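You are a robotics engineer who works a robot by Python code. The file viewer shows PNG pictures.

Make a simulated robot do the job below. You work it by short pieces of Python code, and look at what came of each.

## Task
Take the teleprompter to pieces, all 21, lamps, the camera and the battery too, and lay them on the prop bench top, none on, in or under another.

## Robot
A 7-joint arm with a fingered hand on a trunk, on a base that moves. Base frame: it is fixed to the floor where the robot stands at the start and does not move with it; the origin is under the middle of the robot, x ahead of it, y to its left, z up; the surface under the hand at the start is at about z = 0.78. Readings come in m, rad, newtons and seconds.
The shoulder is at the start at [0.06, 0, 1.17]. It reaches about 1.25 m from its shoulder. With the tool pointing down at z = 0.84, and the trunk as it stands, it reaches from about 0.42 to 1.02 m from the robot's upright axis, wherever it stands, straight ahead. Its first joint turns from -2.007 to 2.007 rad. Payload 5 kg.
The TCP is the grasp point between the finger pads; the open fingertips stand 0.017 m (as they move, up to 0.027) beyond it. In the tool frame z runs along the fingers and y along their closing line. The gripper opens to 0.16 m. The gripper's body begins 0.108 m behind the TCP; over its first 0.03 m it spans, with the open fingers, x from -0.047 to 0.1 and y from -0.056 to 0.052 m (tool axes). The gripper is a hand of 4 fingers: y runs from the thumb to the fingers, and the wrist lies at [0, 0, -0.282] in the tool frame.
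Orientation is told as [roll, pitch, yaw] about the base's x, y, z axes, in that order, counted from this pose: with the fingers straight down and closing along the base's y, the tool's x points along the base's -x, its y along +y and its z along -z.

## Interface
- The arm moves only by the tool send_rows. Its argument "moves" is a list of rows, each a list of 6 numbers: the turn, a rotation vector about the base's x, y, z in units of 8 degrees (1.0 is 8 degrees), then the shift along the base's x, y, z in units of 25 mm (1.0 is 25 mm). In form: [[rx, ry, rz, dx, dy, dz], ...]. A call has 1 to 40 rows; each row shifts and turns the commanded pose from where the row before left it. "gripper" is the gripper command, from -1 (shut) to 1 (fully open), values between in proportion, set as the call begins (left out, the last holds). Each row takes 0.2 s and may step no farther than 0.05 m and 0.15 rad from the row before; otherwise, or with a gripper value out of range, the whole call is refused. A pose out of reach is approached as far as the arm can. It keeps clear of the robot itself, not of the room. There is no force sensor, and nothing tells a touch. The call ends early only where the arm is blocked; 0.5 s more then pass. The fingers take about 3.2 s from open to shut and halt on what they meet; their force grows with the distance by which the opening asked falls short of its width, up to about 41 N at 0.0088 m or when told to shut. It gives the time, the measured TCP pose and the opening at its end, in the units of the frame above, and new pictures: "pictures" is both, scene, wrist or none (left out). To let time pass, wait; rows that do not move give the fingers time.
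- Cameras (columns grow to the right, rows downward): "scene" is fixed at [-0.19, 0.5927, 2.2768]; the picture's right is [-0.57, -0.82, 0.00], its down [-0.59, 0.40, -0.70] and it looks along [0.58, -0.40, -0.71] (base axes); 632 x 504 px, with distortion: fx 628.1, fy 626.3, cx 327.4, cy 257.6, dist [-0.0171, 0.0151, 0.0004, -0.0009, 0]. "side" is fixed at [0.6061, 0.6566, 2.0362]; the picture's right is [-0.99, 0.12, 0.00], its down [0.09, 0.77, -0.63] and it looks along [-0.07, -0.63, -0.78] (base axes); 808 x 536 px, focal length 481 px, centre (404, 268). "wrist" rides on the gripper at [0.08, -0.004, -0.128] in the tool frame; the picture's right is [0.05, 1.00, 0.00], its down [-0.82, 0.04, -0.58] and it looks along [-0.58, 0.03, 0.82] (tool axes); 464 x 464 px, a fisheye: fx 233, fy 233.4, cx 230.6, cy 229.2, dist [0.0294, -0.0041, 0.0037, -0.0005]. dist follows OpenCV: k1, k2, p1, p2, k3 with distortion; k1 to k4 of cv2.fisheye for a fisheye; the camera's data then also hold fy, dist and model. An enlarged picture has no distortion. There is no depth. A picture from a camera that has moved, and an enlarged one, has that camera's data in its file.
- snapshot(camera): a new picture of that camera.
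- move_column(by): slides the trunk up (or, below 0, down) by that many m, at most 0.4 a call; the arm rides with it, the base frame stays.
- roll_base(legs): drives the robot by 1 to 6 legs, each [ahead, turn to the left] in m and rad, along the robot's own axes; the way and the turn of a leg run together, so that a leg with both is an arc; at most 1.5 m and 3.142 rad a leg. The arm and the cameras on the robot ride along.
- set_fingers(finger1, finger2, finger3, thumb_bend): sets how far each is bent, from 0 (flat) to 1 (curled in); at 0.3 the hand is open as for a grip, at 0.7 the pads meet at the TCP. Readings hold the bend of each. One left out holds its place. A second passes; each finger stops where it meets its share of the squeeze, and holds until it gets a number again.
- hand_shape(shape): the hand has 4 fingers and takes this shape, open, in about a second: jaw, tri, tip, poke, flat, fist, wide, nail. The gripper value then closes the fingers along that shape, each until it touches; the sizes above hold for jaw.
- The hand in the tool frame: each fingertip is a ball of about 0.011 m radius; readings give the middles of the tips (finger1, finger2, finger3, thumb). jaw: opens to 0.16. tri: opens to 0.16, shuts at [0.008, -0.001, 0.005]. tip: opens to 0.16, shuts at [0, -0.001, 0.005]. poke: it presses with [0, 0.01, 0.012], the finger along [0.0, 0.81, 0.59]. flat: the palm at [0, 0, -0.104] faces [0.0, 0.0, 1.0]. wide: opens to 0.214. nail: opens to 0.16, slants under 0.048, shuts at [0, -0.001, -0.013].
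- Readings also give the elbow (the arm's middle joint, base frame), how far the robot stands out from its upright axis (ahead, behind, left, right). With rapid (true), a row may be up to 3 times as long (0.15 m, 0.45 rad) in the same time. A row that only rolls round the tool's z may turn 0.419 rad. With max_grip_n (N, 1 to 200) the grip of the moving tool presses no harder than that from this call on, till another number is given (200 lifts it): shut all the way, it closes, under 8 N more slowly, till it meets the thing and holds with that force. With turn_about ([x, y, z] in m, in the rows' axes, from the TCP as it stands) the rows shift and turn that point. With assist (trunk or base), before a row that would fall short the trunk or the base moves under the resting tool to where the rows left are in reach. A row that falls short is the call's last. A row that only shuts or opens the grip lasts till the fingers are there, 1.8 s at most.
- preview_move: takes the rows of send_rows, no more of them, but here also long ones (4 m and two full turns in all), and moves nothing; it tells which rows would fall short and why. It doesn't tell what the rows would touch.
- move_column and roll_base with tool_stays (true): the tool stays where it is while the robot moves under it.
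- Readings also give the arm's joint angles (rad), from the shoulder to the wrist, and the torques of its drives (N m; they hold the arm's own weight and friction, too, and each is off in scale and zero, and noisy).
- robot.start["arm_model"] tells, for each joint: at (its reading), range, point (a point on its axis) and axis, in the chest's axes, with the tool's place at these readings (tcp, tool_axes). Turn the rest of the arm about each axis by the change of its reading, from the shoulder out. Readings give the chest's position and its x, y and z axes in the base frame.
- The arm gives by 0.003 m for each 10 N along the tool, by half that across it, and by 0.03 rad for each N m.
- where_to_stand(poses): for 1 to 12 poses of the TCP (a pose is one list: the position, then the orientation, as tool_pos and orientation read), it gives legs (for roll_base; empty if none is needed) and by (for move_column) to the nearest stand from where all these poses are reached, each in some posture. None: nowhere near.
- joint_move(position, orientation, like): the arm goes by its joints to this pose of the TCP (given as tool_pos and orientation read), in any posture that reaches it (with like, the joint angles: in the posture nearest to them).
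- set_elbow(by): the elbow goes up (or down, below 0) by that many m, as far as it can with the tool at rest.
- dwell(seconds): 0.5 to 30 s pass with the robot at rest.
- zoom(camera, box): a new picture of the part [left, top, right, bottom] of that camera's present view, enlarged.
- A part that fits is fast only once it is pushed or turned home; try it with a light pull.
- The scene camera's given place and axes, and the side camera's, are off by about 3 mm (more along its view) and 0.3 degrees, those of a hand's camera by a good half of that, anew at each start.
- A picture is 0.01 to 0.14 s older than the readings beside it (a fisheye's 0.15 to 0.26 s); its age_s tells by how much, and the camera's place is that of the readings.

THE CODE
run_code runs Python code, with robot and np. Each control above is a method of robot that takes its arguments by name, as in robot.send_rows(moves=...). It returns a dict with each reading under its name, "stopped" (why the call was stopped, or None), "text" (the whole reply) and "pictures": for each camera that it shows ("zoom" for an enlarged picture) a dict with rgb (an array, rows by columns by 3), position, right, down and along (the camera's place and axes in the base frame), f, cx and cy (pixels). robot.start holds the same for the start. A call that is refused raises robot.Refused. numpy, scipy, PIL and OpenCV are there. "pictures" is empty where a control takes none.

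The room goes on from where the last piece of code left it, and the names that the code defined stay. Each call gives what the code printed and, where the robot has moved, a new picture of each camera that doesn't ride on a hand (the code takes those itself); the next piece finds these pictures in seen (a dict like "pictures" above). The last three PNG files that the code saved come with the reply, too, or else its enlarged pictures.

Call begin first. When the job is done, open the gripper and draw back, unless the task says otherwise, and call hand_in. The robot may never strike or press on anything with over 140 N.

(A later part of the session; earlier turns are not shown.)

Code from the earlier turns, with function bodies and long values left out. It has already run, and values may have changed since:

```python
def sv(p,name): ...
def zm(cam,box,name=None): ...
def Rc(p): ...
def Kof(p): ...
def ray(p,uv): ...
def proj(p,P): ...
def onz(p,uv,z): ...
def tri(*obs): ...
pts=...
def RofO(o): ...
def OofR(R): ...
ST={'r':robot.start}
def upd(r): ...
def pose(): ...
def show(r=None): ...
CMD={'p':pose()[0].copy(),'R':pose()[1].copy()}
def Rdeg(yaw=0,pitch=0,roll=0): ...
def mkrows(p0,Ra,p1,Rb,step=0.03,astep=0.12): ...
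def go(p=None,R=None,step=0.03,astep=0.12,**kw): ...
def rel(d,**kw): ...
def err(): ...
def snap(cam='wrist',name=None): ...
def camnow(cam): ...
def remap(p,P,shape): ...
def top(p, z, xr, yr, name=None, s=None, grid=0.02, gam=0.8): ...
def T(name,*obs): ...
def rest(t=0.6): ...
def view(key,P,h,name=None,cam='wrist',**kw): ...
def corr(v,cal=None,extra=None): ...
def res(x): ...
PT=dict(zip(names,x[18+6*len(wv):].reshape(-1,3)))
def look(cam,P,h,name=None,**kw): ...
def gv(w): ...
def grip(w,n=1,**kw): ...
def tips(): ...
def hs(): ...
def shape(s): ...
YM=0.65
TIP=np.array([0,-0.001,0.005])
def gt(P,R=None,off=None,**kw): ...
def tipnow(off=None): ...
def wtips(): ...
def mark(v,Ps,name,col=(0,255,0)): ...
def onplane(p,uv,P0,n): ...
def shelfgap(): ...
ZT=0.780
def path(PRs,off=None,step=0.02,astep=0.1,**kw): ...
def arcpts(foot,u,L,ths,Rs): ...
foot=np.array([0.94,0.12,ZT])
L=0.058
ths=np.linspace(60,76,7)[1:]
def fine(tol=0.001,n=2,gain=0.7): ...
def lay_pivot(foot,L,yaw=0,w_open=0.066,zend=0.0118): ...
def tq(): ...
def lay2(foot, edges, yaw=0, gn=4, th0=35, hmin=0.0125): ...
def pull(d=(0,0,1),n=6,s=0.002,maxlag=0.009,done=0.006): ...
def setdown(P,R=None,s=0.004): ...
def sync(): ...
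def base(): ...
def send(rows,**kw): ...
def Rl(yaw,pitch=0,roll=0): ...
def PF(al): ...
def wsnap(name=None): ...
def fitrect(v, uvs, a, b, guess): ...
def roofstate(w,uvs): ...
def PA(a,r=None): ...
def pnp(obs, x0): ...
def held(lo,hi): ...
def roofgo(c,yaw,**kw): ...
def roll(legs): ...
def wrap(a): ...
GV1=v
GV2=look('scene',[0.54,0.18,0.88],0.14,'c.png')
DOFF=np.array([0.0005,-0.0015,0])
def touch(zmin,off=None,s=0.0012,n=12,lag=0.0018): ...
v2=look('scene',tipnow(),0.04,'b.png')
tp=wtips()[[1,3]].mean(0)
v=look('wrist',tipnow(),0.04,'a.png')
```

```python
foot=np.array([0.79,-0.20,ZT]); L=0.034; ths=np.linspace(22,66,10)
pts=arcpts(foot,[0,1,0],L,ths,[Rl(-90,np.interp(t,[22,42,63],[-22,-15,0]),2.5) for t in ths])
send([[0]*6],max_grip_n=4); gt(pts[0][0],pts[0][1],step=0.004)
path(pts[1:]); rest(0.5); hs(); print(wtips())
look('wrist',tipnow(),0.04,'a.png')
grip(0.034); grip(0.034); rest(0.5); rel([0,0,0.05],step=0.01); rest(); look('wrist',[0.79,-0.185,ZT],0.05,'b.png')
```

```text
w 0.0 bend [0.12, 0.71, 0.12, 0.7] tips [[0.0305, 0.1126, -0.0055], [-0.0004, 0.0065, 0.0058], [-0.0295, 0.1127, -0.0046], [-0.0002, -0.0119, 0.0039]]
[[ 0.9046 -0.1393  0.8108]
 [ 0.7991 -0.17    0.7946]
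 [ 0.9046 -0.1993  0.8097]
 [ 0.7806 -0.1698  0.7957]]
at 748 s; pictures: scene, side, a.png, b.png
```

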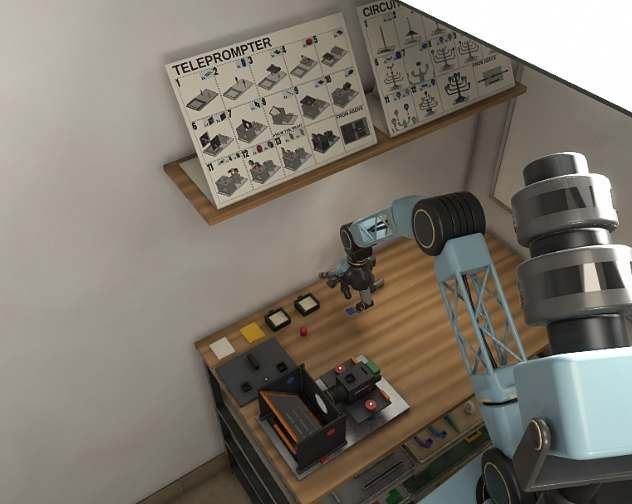

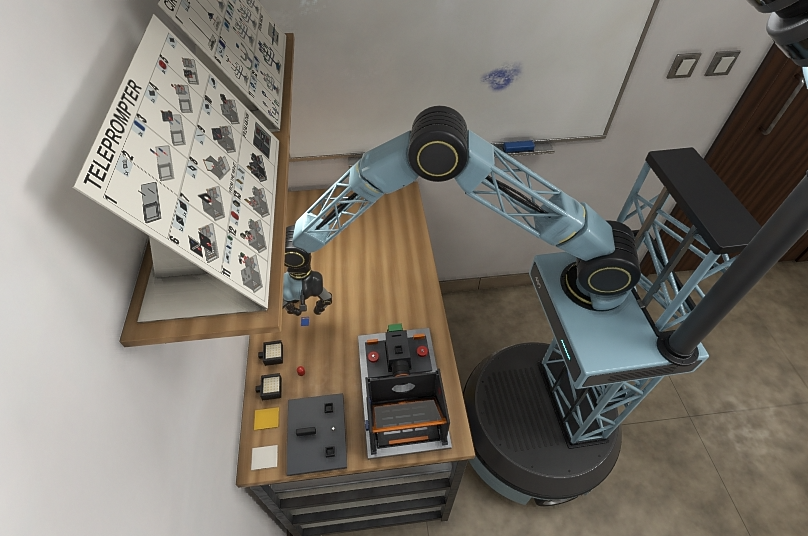

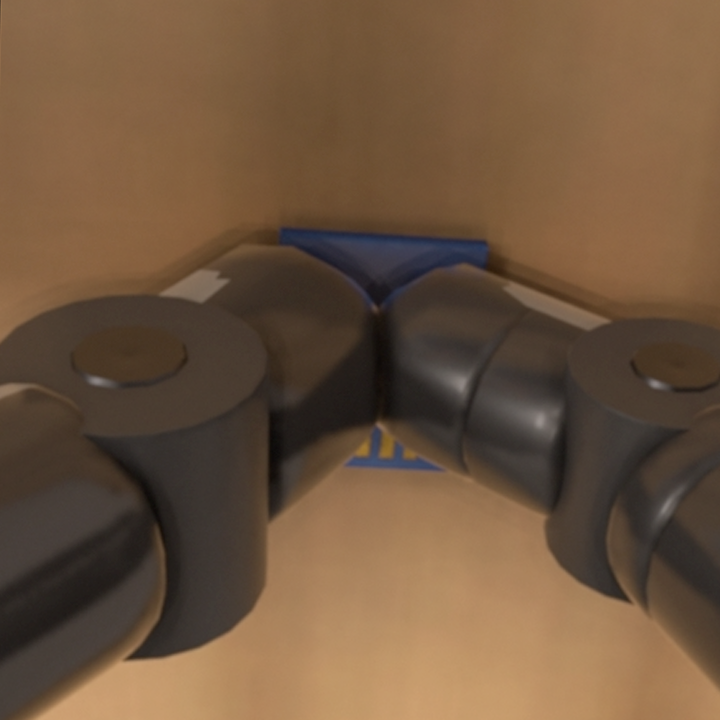

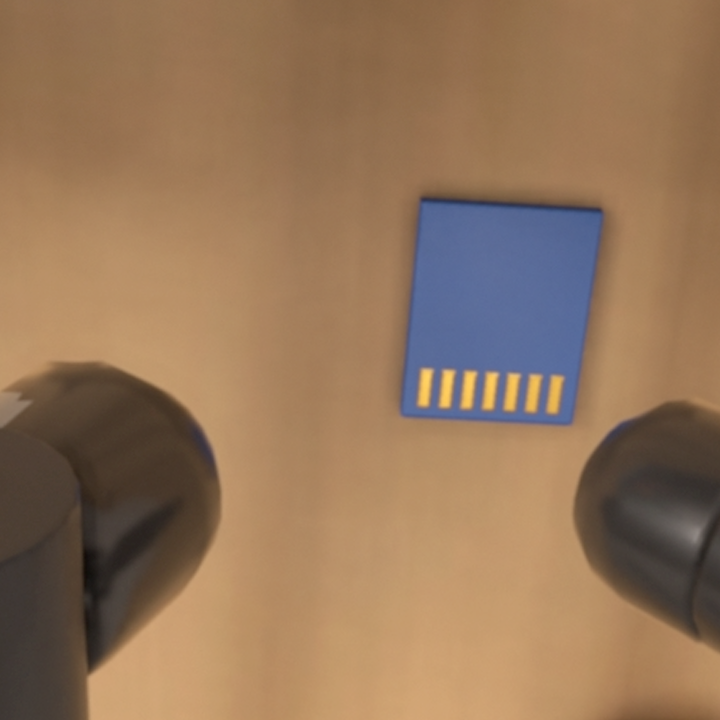

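```python
gt([0.66,-0.15,0.93],Rl(-90+YM,0,1.5),gripper=gv(0.052)); gt([0.5412,-0.0505,0.94]); gt([0.5412,-0.0505,0.915],step=0.012); fine(); print(tipnow())
Pb=np.array([0.5412,-0.0505,0.886])
v=look('wrist',Pb,0.05); mark(v,[[0.5228,-0.0595,0.898],[0.5596,-0.0592,0.898],[0.5228,-0.0375,0.898],[0.5596,-0.0372,0.898]],'a.png')
gt(Pb,step=0.006); fine(); print(wtips()[[1,3]])
send([[0]*6],gripper=-1,max_grip_n=22); rest(1.0); hs(); ZG=tipnow()[2]
look('scene',Pb,0.08,'b.png')
pull(done=0.004)
look('scene',Pb,0.08,'c.png')
```

```text
[ 0.5414 -0.0518  0.9148]
[[ 0.5793 -0.0502  0.8845]
 [ 0.5034 -0.0505  0.8864]]
w 0.0333 bend [0.23, 0.62, 0.24, 0.62] tips [[0.0298, 0.0993, 0.0033], [0.0005, 0.0271, 0.0059], [-0.0299, 0.0985, 0.0034], [0.0003, -0.0277, 0.0041]]
moved 0.0003 lag 0.0017 w 0.0329 [-34.49 -10.33]
moved 0.0024 lag 0.0016 w 0.0329 [-35.64 -10.24]
moved 0.0076 lag -0.0016 w 0.0325 [-33.31 -10.16]
at 762 s; pictures: scene, side, a.png, b.png, c.png
```

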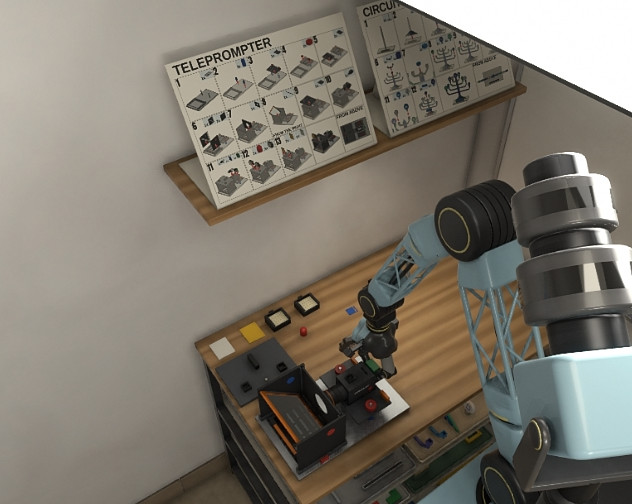

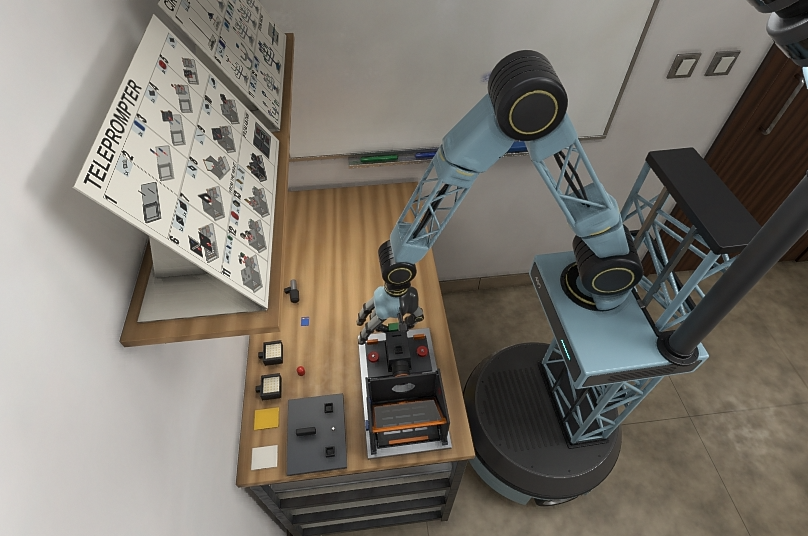

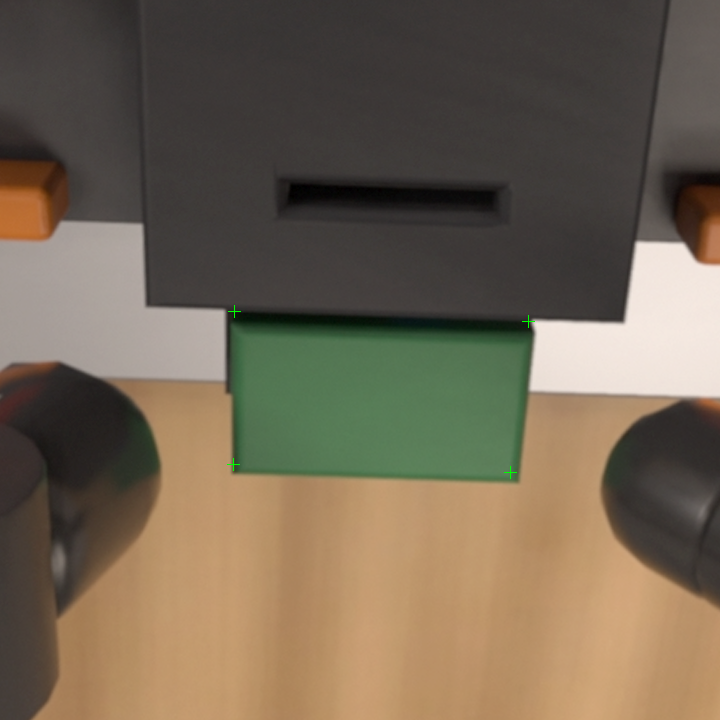

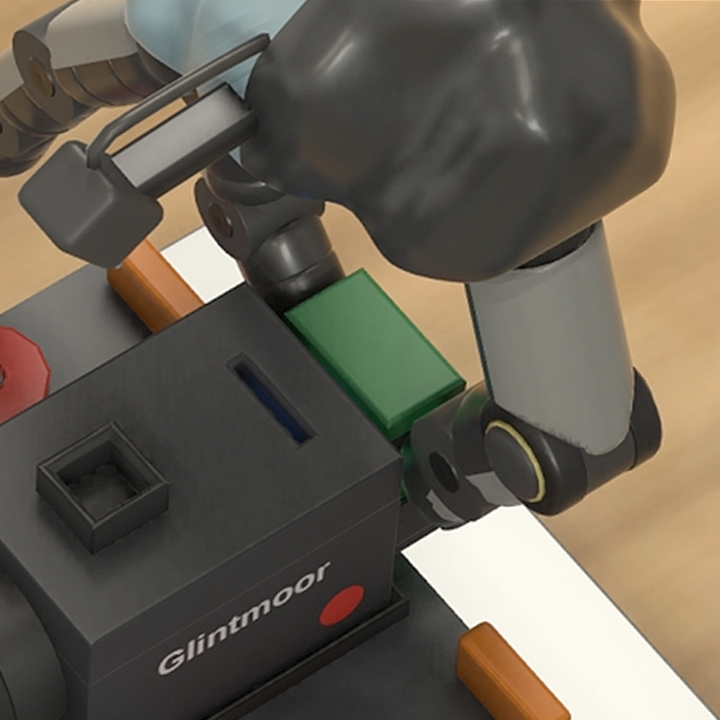

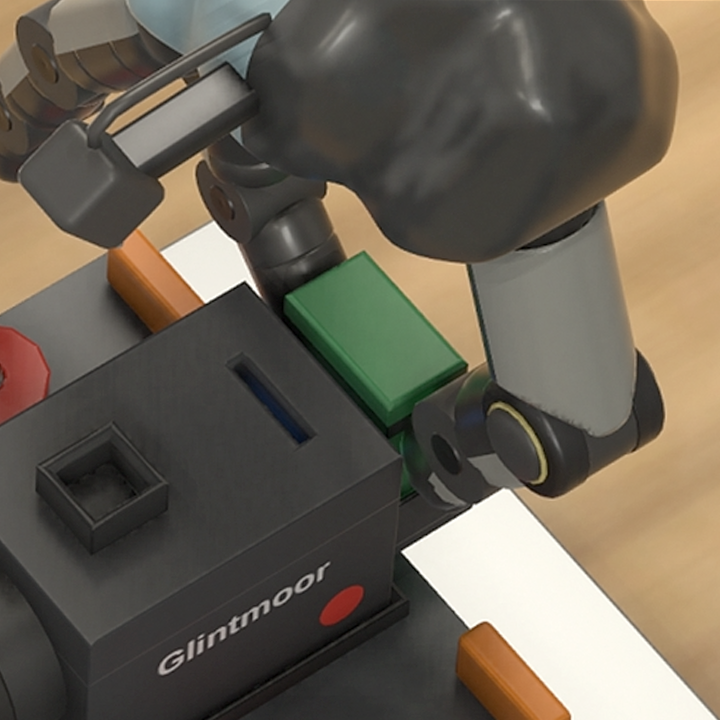

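```python
rel([0,0,0.016],step=0.004); rel([0,-0.003,0.02]); rest(); held(0.03,0.04)
v=look('scene',tipnow()-[0,0,0.02],0.08,'a.png')
send([[0]*6],max_grip_n=10)
gt([0.62,-0.12,0.95],Rl(-120,0,1.5)); gt([0.80,-0.08,0.90],Rl(-180,0,1.5)); held(0.03,0.04)
gt([0.81,-0.08,0.83],step=0.02); gt([0.81,-0.08,0.817],step=0.005); fine(); touch(0.805); print(ZG)
look('scene',tipnow(),0.07,'b.png')
```

```text
[(0.8163, -0.0007, -0.4), (0.8157, -0.0001, -0.0), (0.8153, 0.0007, -0.4), (0.8136, 0.0002, -0.1), (0.8114, -0.0008, -0.3), (0.811, 0.0, 0.4), (0.8106, 0.0008, 2.2), (0.8105, 0.0019, 3.4)]
0.8841765650227068
at 782 s; pictures: scene, side, a.png, b.png
```

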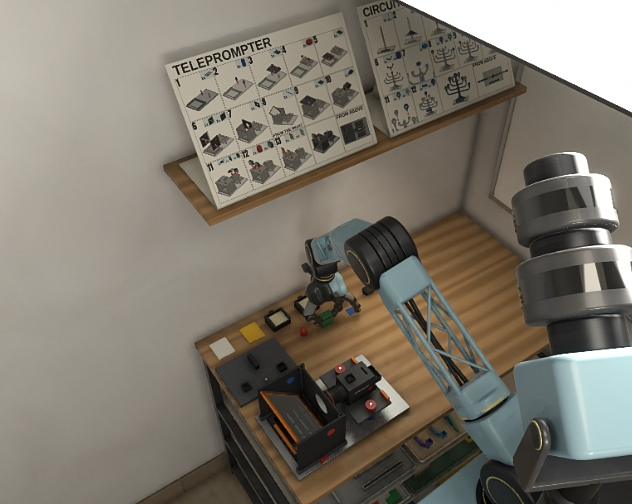

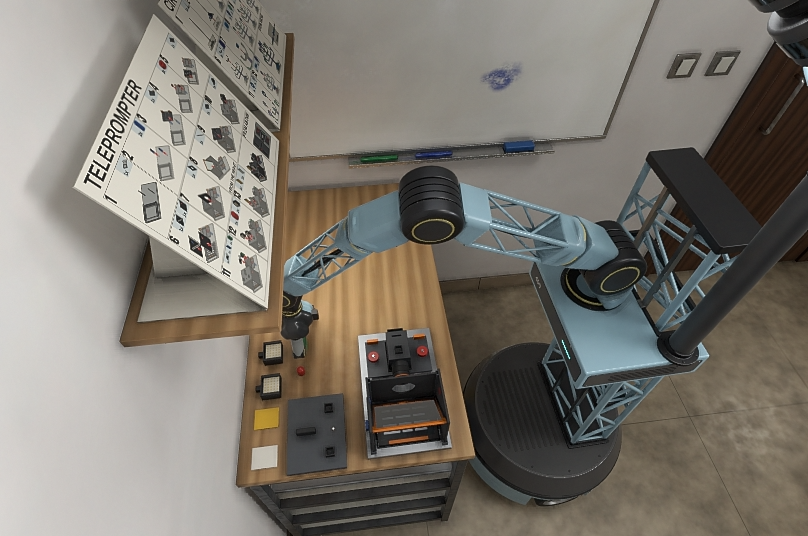

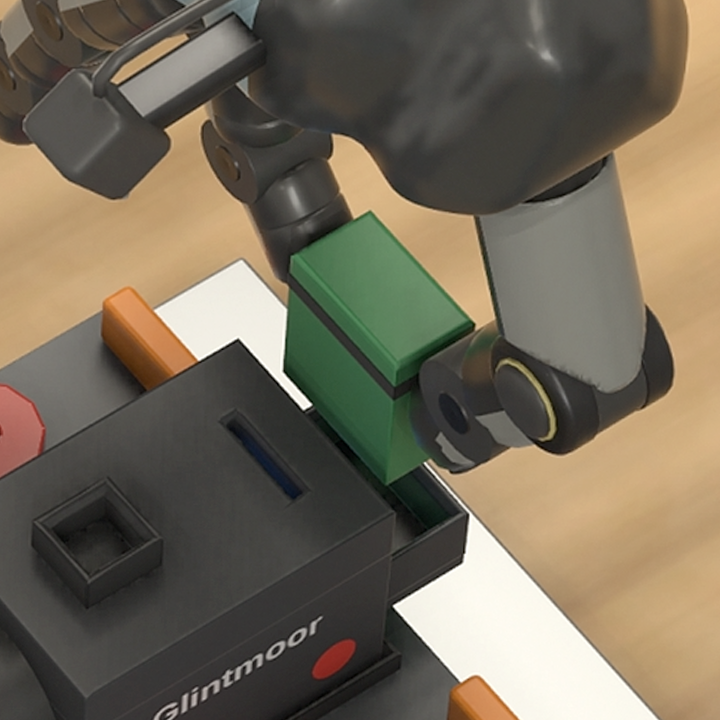

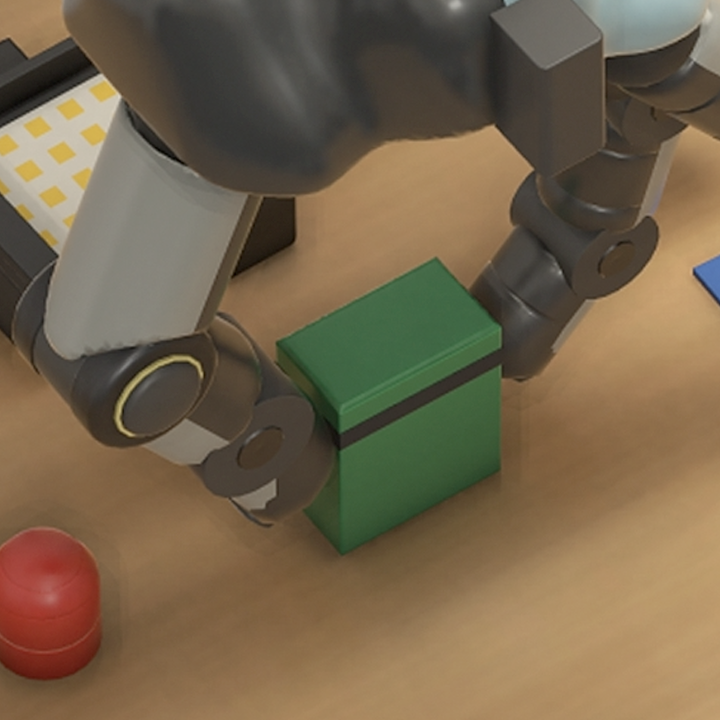

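```python
rel([0,0,0.0015]); grip(0.04); grip(0.05); rest(0.5); rel([0,0,0.06],step=0.012)
gt([0.66,-0.10,0.98],Rl(-120)); shape('jaw'); grip(0.074); grip(0.074); gt([0.541,0.011,0.98],Rl(-90+YM,0,1.0)); gt([0.541,0.011,0.925],step=0.015); fine(); hs()
Pk=np.array([0.541,0.011,0.884])
v=look('wrist',Pk,0.08); mark(v,[PT[k]+DOFF for k in ['camB+x','camB-x','camF+x','camF-x']],'a.png')
gt(Pk,step=0.008); fine(); print(wtips())
send([[0]*6],gripper=-1,max_grip_n=32); rest(1.0); hs(); ZG=tipnow()[2]
look('scene',Pk-[0,0,0.02],0.11,'b.png')
pull(done=0.004)
look('scene',Pk-[0,0,0.02],0.11,'c.png')
```

```text
w 0.0739 bend [0.52, 0.52, 0.51, 0.52] tips [[0.0303, 0.0464, 0.0055], [0.0001, 0.0471, 0.0062], [-0.0298, 0.048, 0.0071], [0.0012, -0.0504, 0.0049]]
[[ 0.5896  0.041   0.8844]
 [ 0.5905  0.0108  0.8837]
 [ 0.5916 -0.0191  0.8828]
 [ 0.493   0.0113  0.8833]]
w 0.0523 bend [0.57, 0.57, 0.57, 0.57] tips [[0.0301, 0.0366, 0.0066], [-0.0005, 0.0355, 0.0057], [-0.0304, 0.0356, 0.0064], [-0.0009, -0.0385, 0.0037]]
moved 0.0002 lag 0.0018 w 0.0523 [-36.09 -11.6 ]
moved 0.0003 lag 0.0037 w 0.0523 [-37.63 -11.99]
moved 0.0005 lag 0.0055 w 0.0523 [-39.96 -12.73]
moved 0.0085 lag -0.0005 w 0.0523 [-34.14 -10.26]
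at 808 s; pictures: scene, side, a.png, b.png, c.png
```

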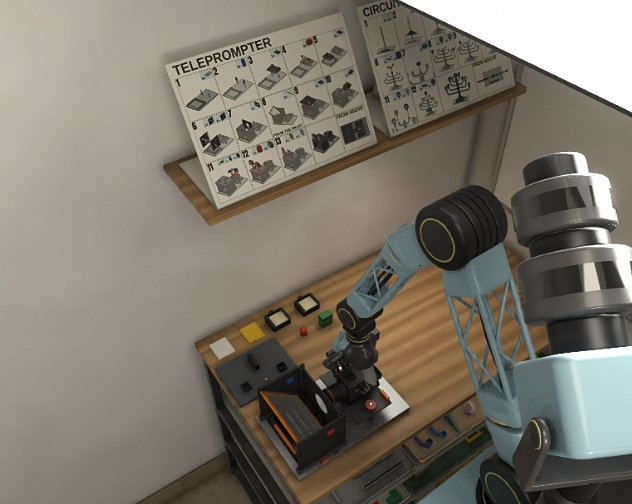

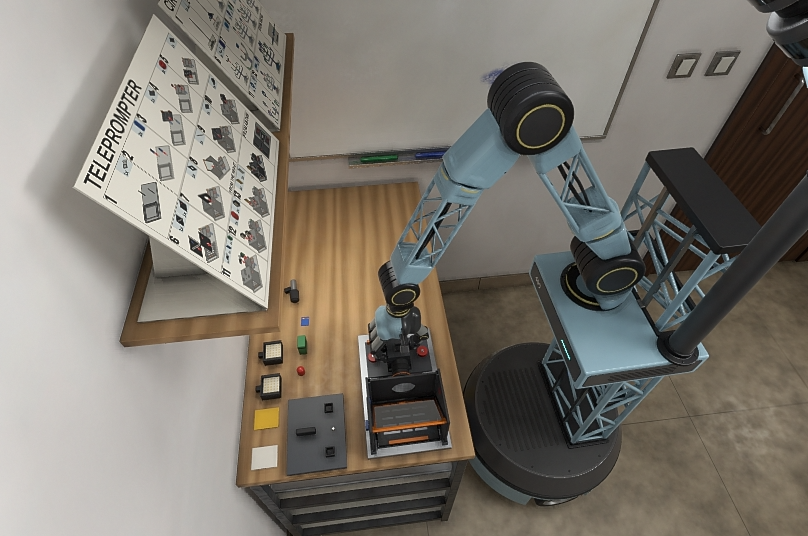

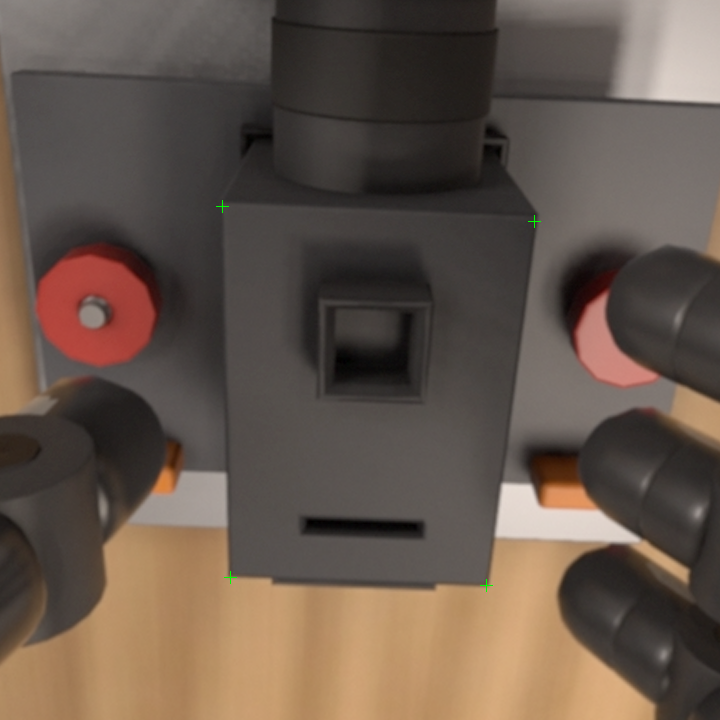

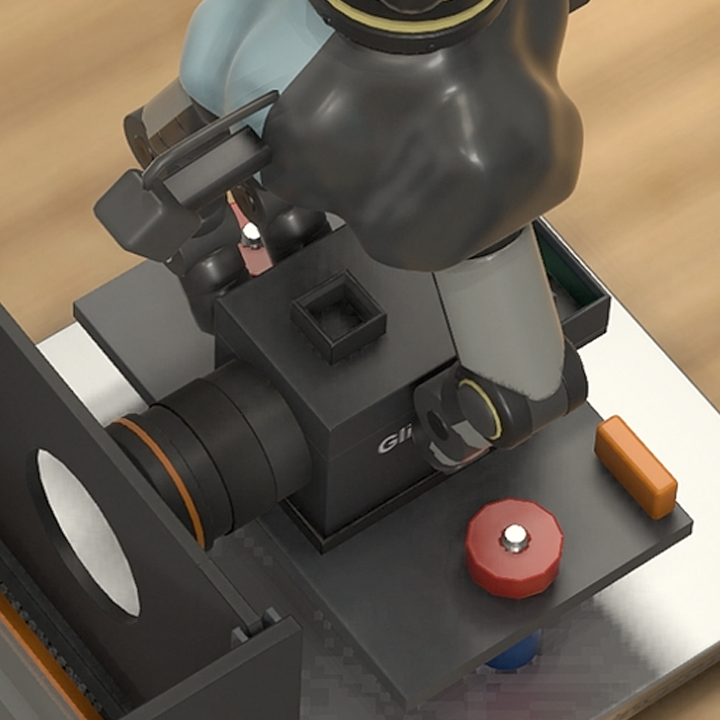

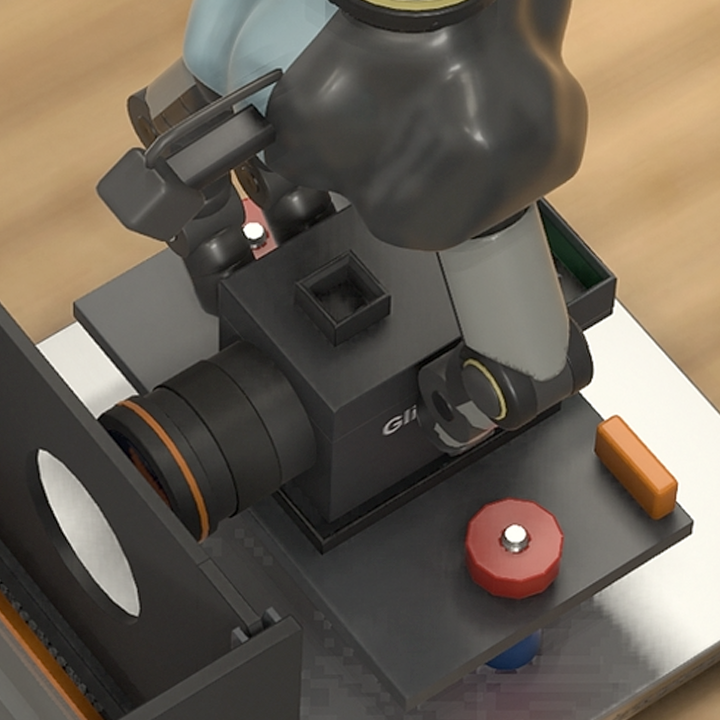

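```python
rel([0,0,0.01],step=0.004); rel([0,-0.02,0.015],step=0.01); rel([0,-0.02,0.02]); rest(); held(0.048,0.058)
look('scene',tipnow()-[0,0,0.03],0.12,'a.png')
gt([0.60,-0.22,0.93],step=0.025); gt([0.78,-0.40,0.88],Rl(0,0,1.0),step=0.025); held(0.048,0.058)
gt([0.865,-0.42,0.85],step=0.02); print(shelfgap()); gt([0.865,-0.42,ZT+ZG-0.840+0.005],step=0.006); fine(); touch(ZT+ZG-0.840-0.006); print(ZG)
look('scene',tipnow(),0.12,'b.png'); look('wrist',tipnow(),0.09,'c.png')
```

```text
0.205
[(0.8269, 0.001, 0.3), (0.8261, 0.0014, 0.1), (0.8243, 0.0008, 0.2), (0.8226, 0.0003, 0.8), (0.8224, 0.0013, 1.5), (0.8223, 0.0024, 4.1)]
0.8819792217673944
at 829 s; pictures: scene, side, a.png, b.png, c.png
```

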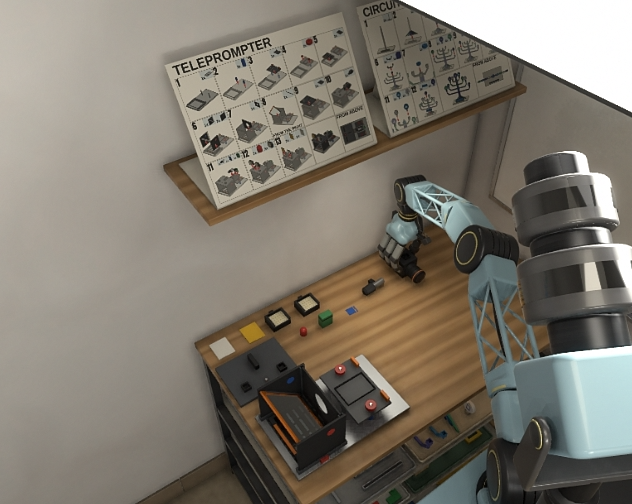

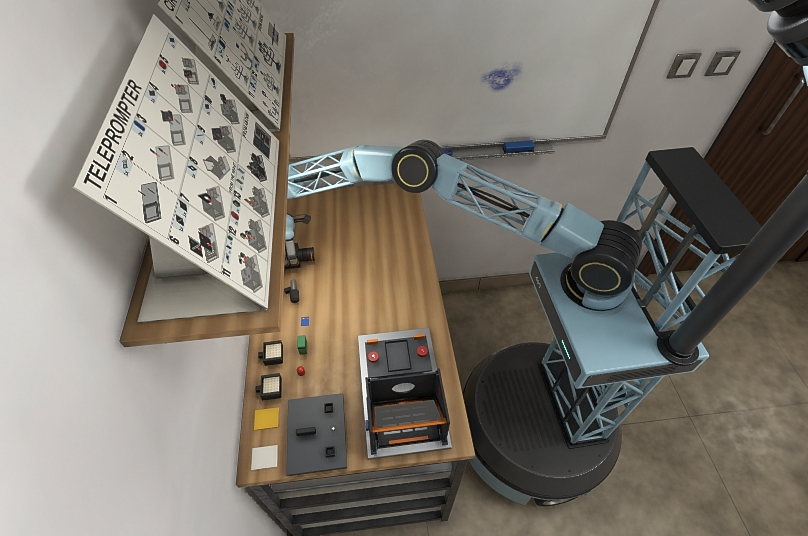

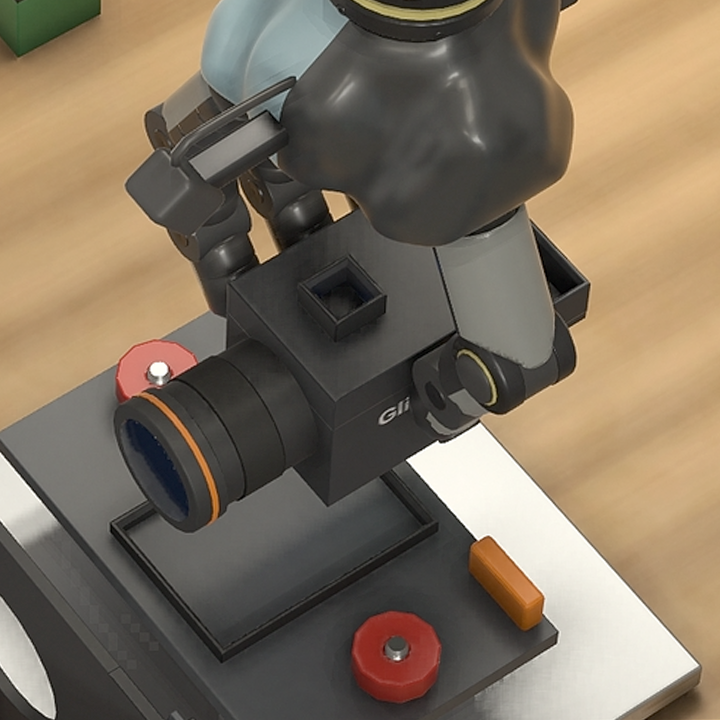

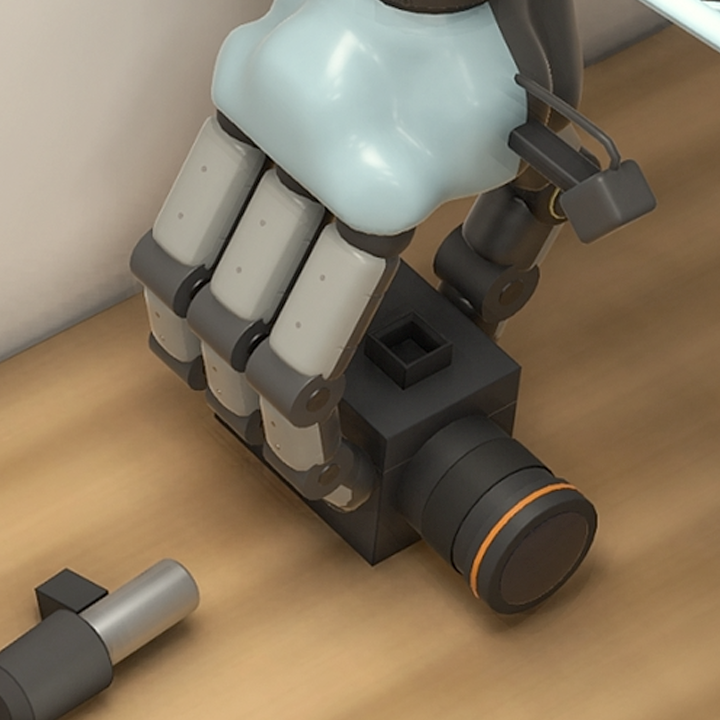

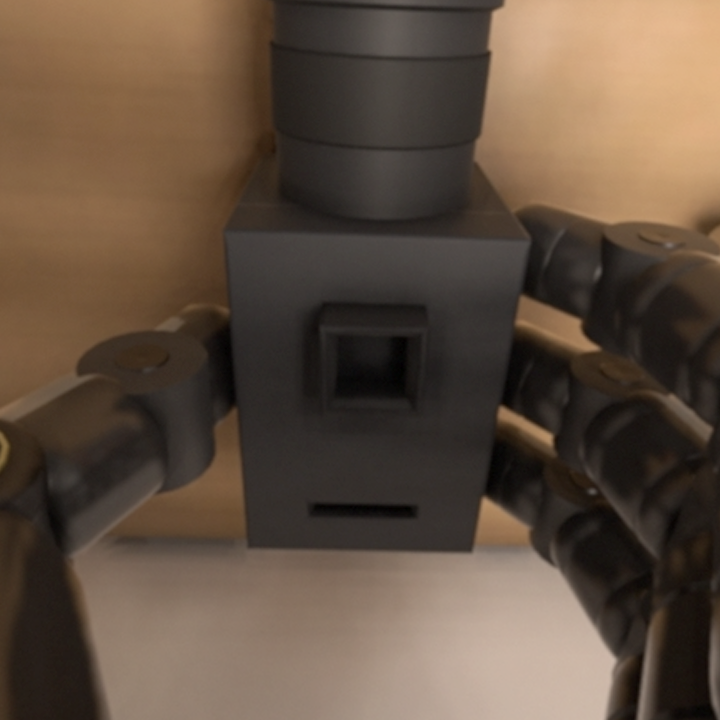

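```python
rel([0,0,0.0015]); grip(0.06); grip(0.075); rest(0.5); rel([0,0,0.07],step=0.015)
gt([0.66,-0.25,0.98],Rl(-30)); gt([0.54,0.0,1.05],Rl(-90),gripper=gv(0.16)); gt([0.54,0.10,1.04]); rest()
GW1=look('wrist',[0.54,0.18,0.90],0.12,'a.png')
gt([0.54,0.32,1.02]); gt([0.54,0.34,0.96],Rl(-90,-20)); rest(); show(); print(ST['r']['elbow'])
GW2=look('wrist',[0.54,0.20,0.88],0.13,'b.png')
```

```text
t 843.7 pos [0.5423 0.3419 0.9676] ori [  0.2 -19.6 -89.8] w 0.1593 stop None q [-0.52  0.65  0.25  1.76 -0.46  1.04  1.06]
[0.3214, 0.1689, 1.5399]
at 844 s; pictures: scene, side, a.png, b.png
```

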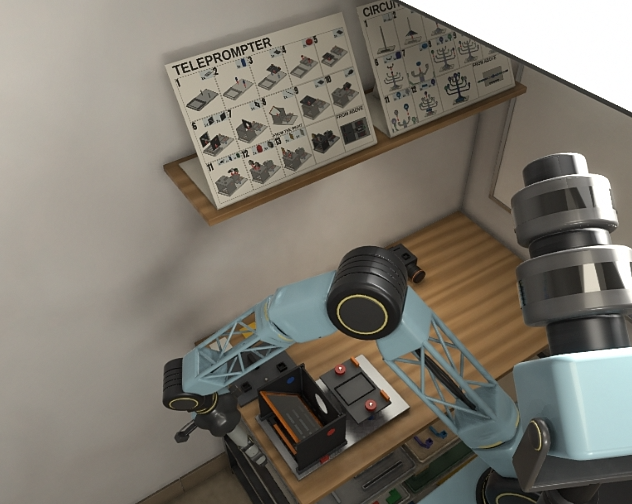

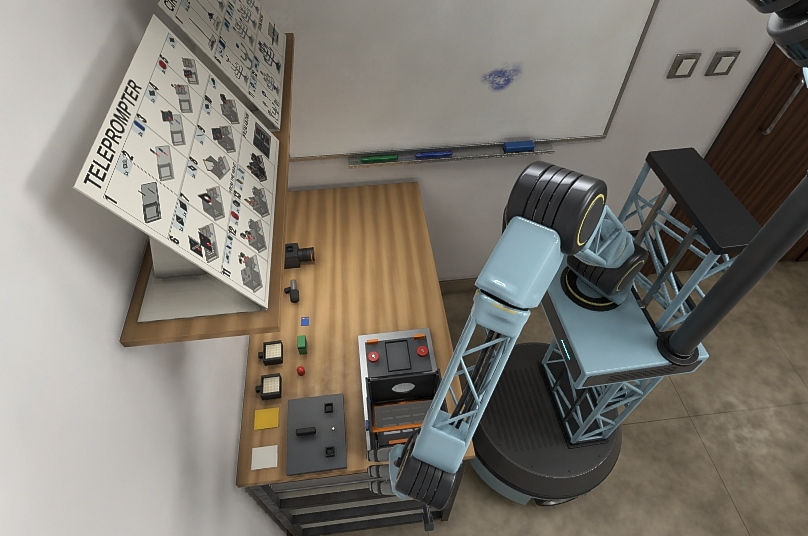

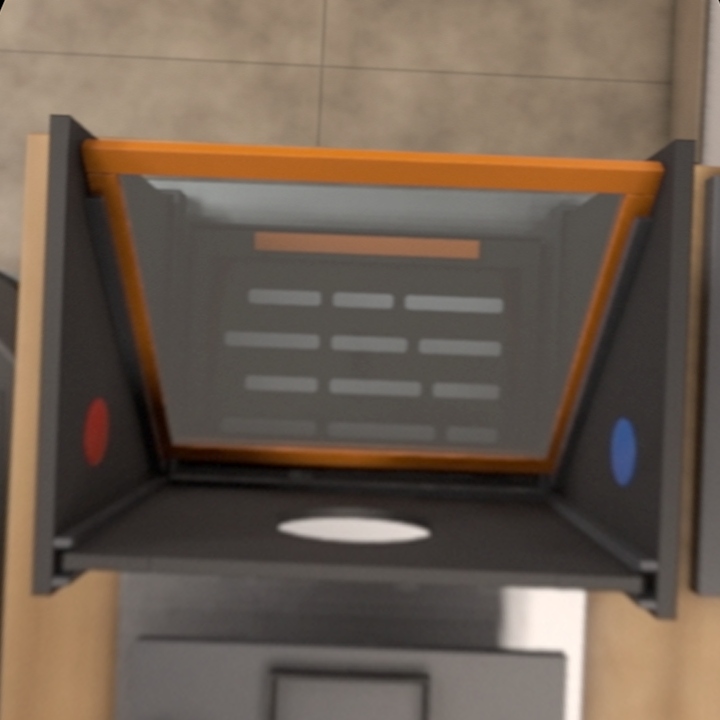

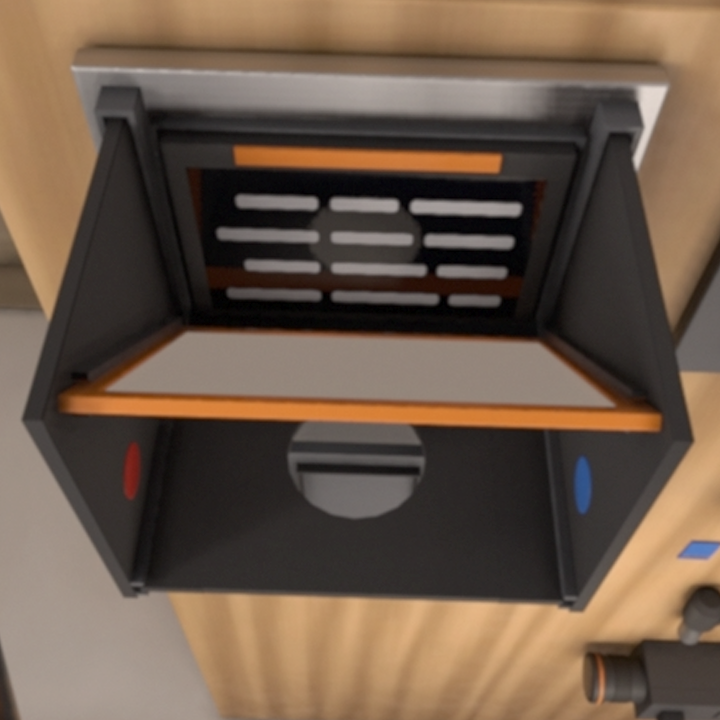

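```python
T('glass top upper -x',(GW1,(84,151)),(GW2,(58,412)),(GV1,(607,428)))
T('glass top upper +x',(GW1,(660,173)),(GW2,(661,431)),(GV1,(136,483)),(GV2,(118,227)))
T('glass top lower -x',(GW1,(83,140)),(GW2,(61,394)),(GV1,(607,441)))
T('glass top lower +x',(GW1,(663,163)),(GW2,(659,413)),(GV1,(137,497)),(GV2,(107,234)))
T('inner top +x',(GW1,(624,194)),(GV1,(158,473)),(GV2,(141,246)))
T('inner top -x',(GW1,(118,175)),(GV1,(577,422)))
T('inner bot +x',(GW1,(548,459)),(GV1,(145,340)),(GV2,(350,256)))
T('inner bot -x',(GW1,(172,445)),(GV1,(530,296)))
T('wall-x top front out',(GW1,(51,115)),(GW2,(24,419)),(GV1,(632,436)))
T('wall-x top front in',(GW1,(70,116)),(GW2,(42,420)),(GV1,(615,438)))
T('wall-x top back out',(GW1,(33,594)),(GW2,(124,597)),(GV1,(571,99)))
T('wall+x top front out',(GW1,(695,141)),(GW2,(694,441)),(GV1,(118,497)),(GV2,(86,214)))
T('wall+x top front in',(GW1,(677,141)),(GW2,(677,440)),(GV1,(134,495)))
T('wall+x top back out',(GW1,(675,618)),(GW2,(583,612)),(GV1,(83,155)),(GV2,(390,42)))
T('back wall top -x front',(GW1,(63,553)),(GW2,(147,588)))
T('back wall top +x front',(GW1,(640,575)),(GW2,(561,601)))
print(onz(GW1,(62,570),0.9335),onz(GW1,(640,592),0.9335))
T('slot top -x',(GW2,(97,115)),(GV1,(612,556)))
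T('base F-x',(GW2,(72,68)),(GV1,(636,584))); T('base F+x',(GW2,(670,84)),(GV1,(108,650)))
```

```text
glass top upper -x [0.4515 0.2387 0.9265] [0.0008, 0.0007, 0.0012]
glass top upper +x [0.6256 0.2406 0.9265] [0.0006, 0.0019, 0.0002, 0.0014]
glass top lower -x [0.4514 0.2425 0.9231] [0.0009, 0.0014, 0.001]
glass top lower +x [0.6261 0.2446 0.9234] [0.0011, 0.0005, 0.0006, 0.0008]
inner top +x [0.6172 0.2352 0.9177] [0.0002, 0.0006, 0.0007]
inner top -x [0.4604 0.2331 0.9189] [0.0, 0.0]
inner bot +x [0.6185 0.1421 0.8259] [0.0011, 0.0007, 0.0008]
inner bot -x [0.4593 0.1393 0.8222] [0.0005, 0.0005]
wall-x top front out [0.4445 0.2462 0.9341] [0.0002, 0.0013, 0.0015]
wall-x top front in [0.4502 0.2463 0.9343] [0.0001, 0.0008, 0.0009]
wall-x top back out [0.4462 0.1071 0.9346] [0.0003, 0.0008, 0.001]
wall+x top front out [0.6322 0.2487 0.9345] [0.0007, 0.0009, 0.0003, 0.0014]
wall+x top front in [0.6271 0.2481 0.9347] [0.0005, 0.001, 0.0007]
wall+x top back out [0.633  0.1094 0.9347] [0.0002, 0.0011, 0.0002, 0.0008]
back wall top -x front [0.4568 0.1197 0.9357] [0.0018, 0.0018]
back wall top +x front [0.6222 0.1213 0.9352] [0.0003, 0.0003]
[0.4541 0.1142 0.9335] [0.6228 0.116  0.9335]
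slot top -x [0.4416 0.2502 0.8098] [0.001, 0.001]
base F-x [0.4314 0.2581 0.7943] [0.0009, 0.0009]
base F+x [0.6458 0.2621 0.7969] [0.0002, 0.0002]
at 844 s; pictures: none, as the robot has not moved
```

```python
def prev(PRs,off=None):
    off=TIP if off is None else off; p0,Ra=CMD['p'],CMD['R']; rows=[]
    for P,R in PRs:
        p=np.array(P,float)-R@off; rows+=mkrows(p0,Ra,p,R,0.3,0.8); p0,Ra=p,R
    r=robot.preview_move(moves=[[float(x) for x in row] for row in rows]); print(len(rows),r['text'])
Rg=Rl(-180+YM,0,45); dg=-Rg[:,2]; Pe=np.array([0.5387,0.2416,0.9249]); Pg=Pe-0.016*dg
for y in (-0.50,-0.40,-0.30):
    prev([(Pe+0.05*dg,Rg),(Pg,Rg),(Pg+0.16*dg,Rg),([0.52,0.1,1.12],Rl(-135,0,20)),([0.48,y+0.1,1.0],Rl(-90,0,30)),([0.40,y,0.88],Rl(-90,0,70)),([0.36,y,0.783],Rl(-90,0,90)),([0.31,y,0.783],Rl(-90,0,90))])
print(ST['r']['text'])
```

```text
12 would fall short: row 11, 12 (row 11: joint 6, 7 at its end (1 is at the shoulder); short by 0.048 m and 0.157 rad; another posture of the arm reaches the last pose; with assist the robot looks for a place from which the rows are in reach)
fingertips at the last pose, as now bent (base frame): [[0.312, -0.471, 0.876], [0.312, -0.501, 0.876], [0.312, -0.531, 0.876], [0.309, -0.501, 0.692]]
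12 would fall short: row 11, 12 (row 11: joint 6, 7 at its end (1 is at the shoulder); short by 0.094 m and 0.314 rad; another posture of the arm reaches the last pose; with assist the robot looks for a place from which the rows are in reach)
fingertips at the last pose, as now bent (base frame): [[0.312, -0.371, 0.876], [0.312, -0.401, 0.876], [0.312, -0.431, 0.876], [0.309, -0.401, 0.692]]
12 would fall short: row 9, 10, 11, 12 (row 9: joint 4 at its end (1 is at the shoulder); short by 0.092 m and 0.244 rad; another posture of the arm reaches the last pose; with assist the robot looks for a place from which the rows are in reach)
fingertips at the last pose, as now bent (base frame): [[0.312, -0.271, 0.876], [0.312, -0.301, 0.876], [0.312, -0.331, 0.876], [0.309, -0.301, 0.692]]
clock: 843.7
tool_pos: [0.5423, 0.3419, 0.9676]
orientation: [0.004, -0.342, -1.568]
gripper_width: 0.1593
shape: jaw
bend: [0.3, 0.3, 0.3, 0.28]
fingertips: [[0.0297, 0.0907, 0.0059], [-0.0003, 0.0905, 0.0057], [-0.03, 0.0911, 0.0065], [0.0004, -0.0926, 0.005]]
joint angles: [-0.518, 0.648, 0.248, 1.763, -0.463, 1.045, 1.059]
joint torques: [0.87, -40.44, 2.14, -12.64, -0.41, 0.13, 0.04]
elbow: [0.3214, 0.1689, 1.5399]
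trunk travel left (down, up): [-0.52, 0.47]
robot x, y, heading: [-0.0194, -0.0151, 0.03]
stands out: [0.677, 0.31, 0.505, 0.35]
chest position: [-0.0201, -0.0166, 1.1642]
chest axes: [[0.9995, 0.0308, -0.0001], [-0.0308, 0.9995, -0.0002], [0.0, 0.0002, 1.0]]
at 844 s; pictures: scene, side
```

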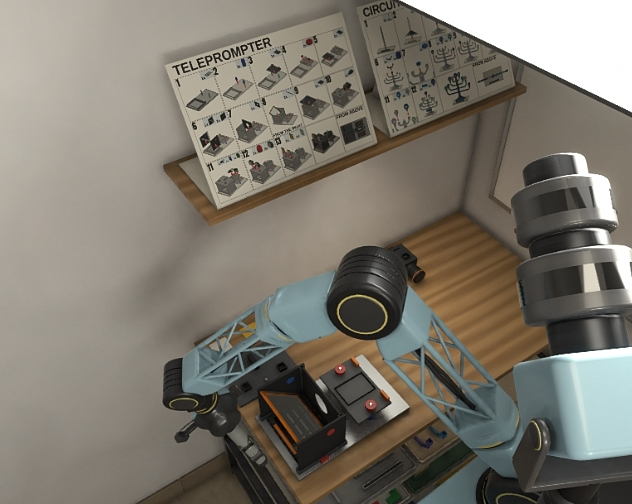

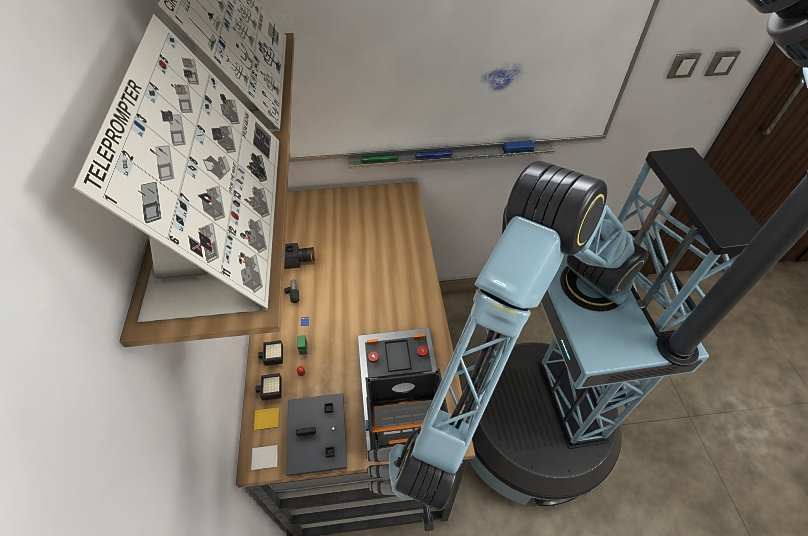

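```python
gt([0.54,0.30,1.06],Rl(-90)); gt([0.62,0.10,1.06],Rl(-90))
roll([[-0.22,0]]); rest(); sync(); show()
for y in (-0.60,-0.50,-0.30):
    prev([(Pe+0.05*dg+[0,0,0.06],Rl(-135,0,20)),(Pe+0.05*dg,Rg),(Pg,Rg),(Pg+0.16*dg,Rg),([0.50,0.1,1.12],Rl(-135,0,20)),([0.45,y+0.1,1.0],Rl(-90,0,30)),([0.40,y,0.88],Rl(-90,0,70)),([0.36,y,0.783],Rl(-90,0,90)),([0.31,y,0.783],Rl(-90,0,90))])
```

```text
None [-0.2351 -0.0235  0.037 ]
t 849.4 pos [0.405  0.0938 1.0659] ori [  0.    0.2 -89.5] w 0.1593 stop None q [ 0.11  0.37  0.33  1.93 -0.15  0.86  0.32]
14 every row is in reach
fingertips at the last pose, as now bent (base frame): [[0.309, -0.57, 0.874], [0.309, -0.6, 0.874], [0.309, -0.63, 0.874], [0.307, -0.6, 0.69]]
13 every row is in reach
fingertips at the last pose, as now bent (base frame): [[0.309, -0.47, 0.875], [0.309, -0.5, 0.874], [0.309, -0.53, 0.874], [0.307, -0.5, 0.69]]
13 every row is in reach
fingertips at the last pose, as now bent (base frame): [[0.309, -0.27, 0.875], [0.309, -0.3, 0.874], [0.309, -0.33, 0.874], [0.307, -0.3, 0.69]]
at 849 s; pictures: scene, side
```

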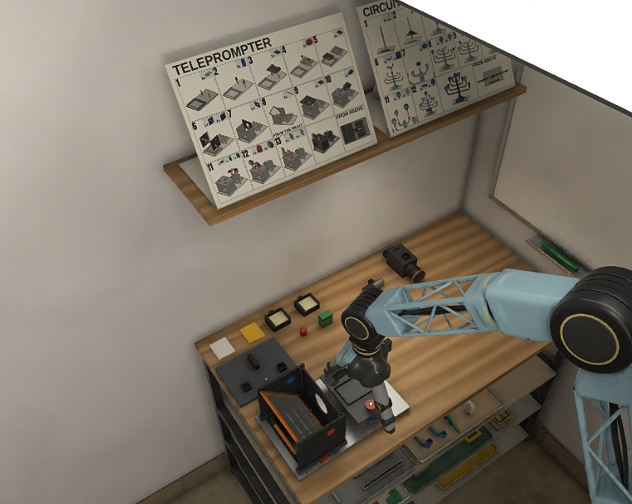

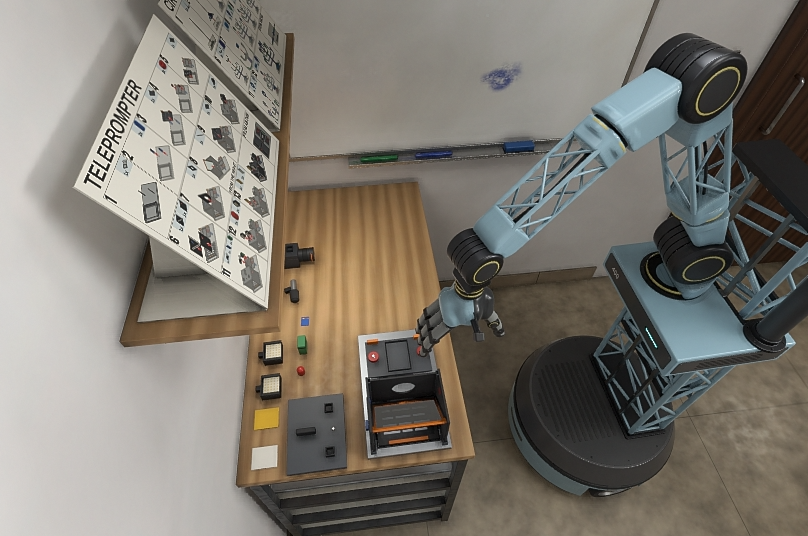

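```python
grip(0.03); grip(0.03)
y=-0.50
for P,R in [([0.45,y+0.1,1.0],Rl(-90,0,30)),([0.38,y,0.90],Rl(-90,0,70)),([0.33,y,0.82],Rl(-90,0,90))]:
    gt(P,R,astep=0.1); show(); print(ST['r']['elbow'])
gt([0.33,y,0.784]); fine(); show(); print(wtips())
E1=look('wrist',[0.376,y,0.78],0.09,'a.png'); E2=look('side',[0.35,y,0.78],0.15,'b.png'); E3=look('scene',[0.35,y,0.78],0.15,'c.png')
```

```text
t 857.7 pos [ 0.4469 -0.3998  1.0056] ori [ 29.8  -0.1 -90. ] w 0.0299 stop None q [ 1.13  0.58  0.56  1.93  0.08  0.28 -0.76]
[-0.0164, -0.2843, 1.5631]
t 861.5 pos [ 0.3741 -0.4975  0.9008] ori [ 70.   -0.1 -89.7] w 0.0299 stop None q [ 1.62  1.06  0.66  2.04 -1.23 -0.64 -0.07]
[-0.1577, -0.4768, 1.3754]
t 863.3 pos [ 0.3229 -0.497   0.8207] ori [ 89.8   0.2 -90. ] w 0.0299 stop None q [ 1.72  1.41  0.58  1.91 -1.5  -1.   -0.16]
[-0.2131, -0.5174, 1.2092]
t 866.7 pos [ 0.3258 -0.5011  0.7844] ori [ 90.1  -0.2 -90. ] w 0.0299 stop None q [ 1.7   1.48  0.56  1.84 -1.52 -1.02 -0.17]
[[ 0.3328 -0.4712  0.8109]
 [ 0.331  -0.5011  0.8108]
 [ 0.3318 -0.5311  0.811 ]
 [ 0.3297 -0.5014  0.7564]]
at 867 s; pictures: scene, side, a.png, b.png, c.png
```

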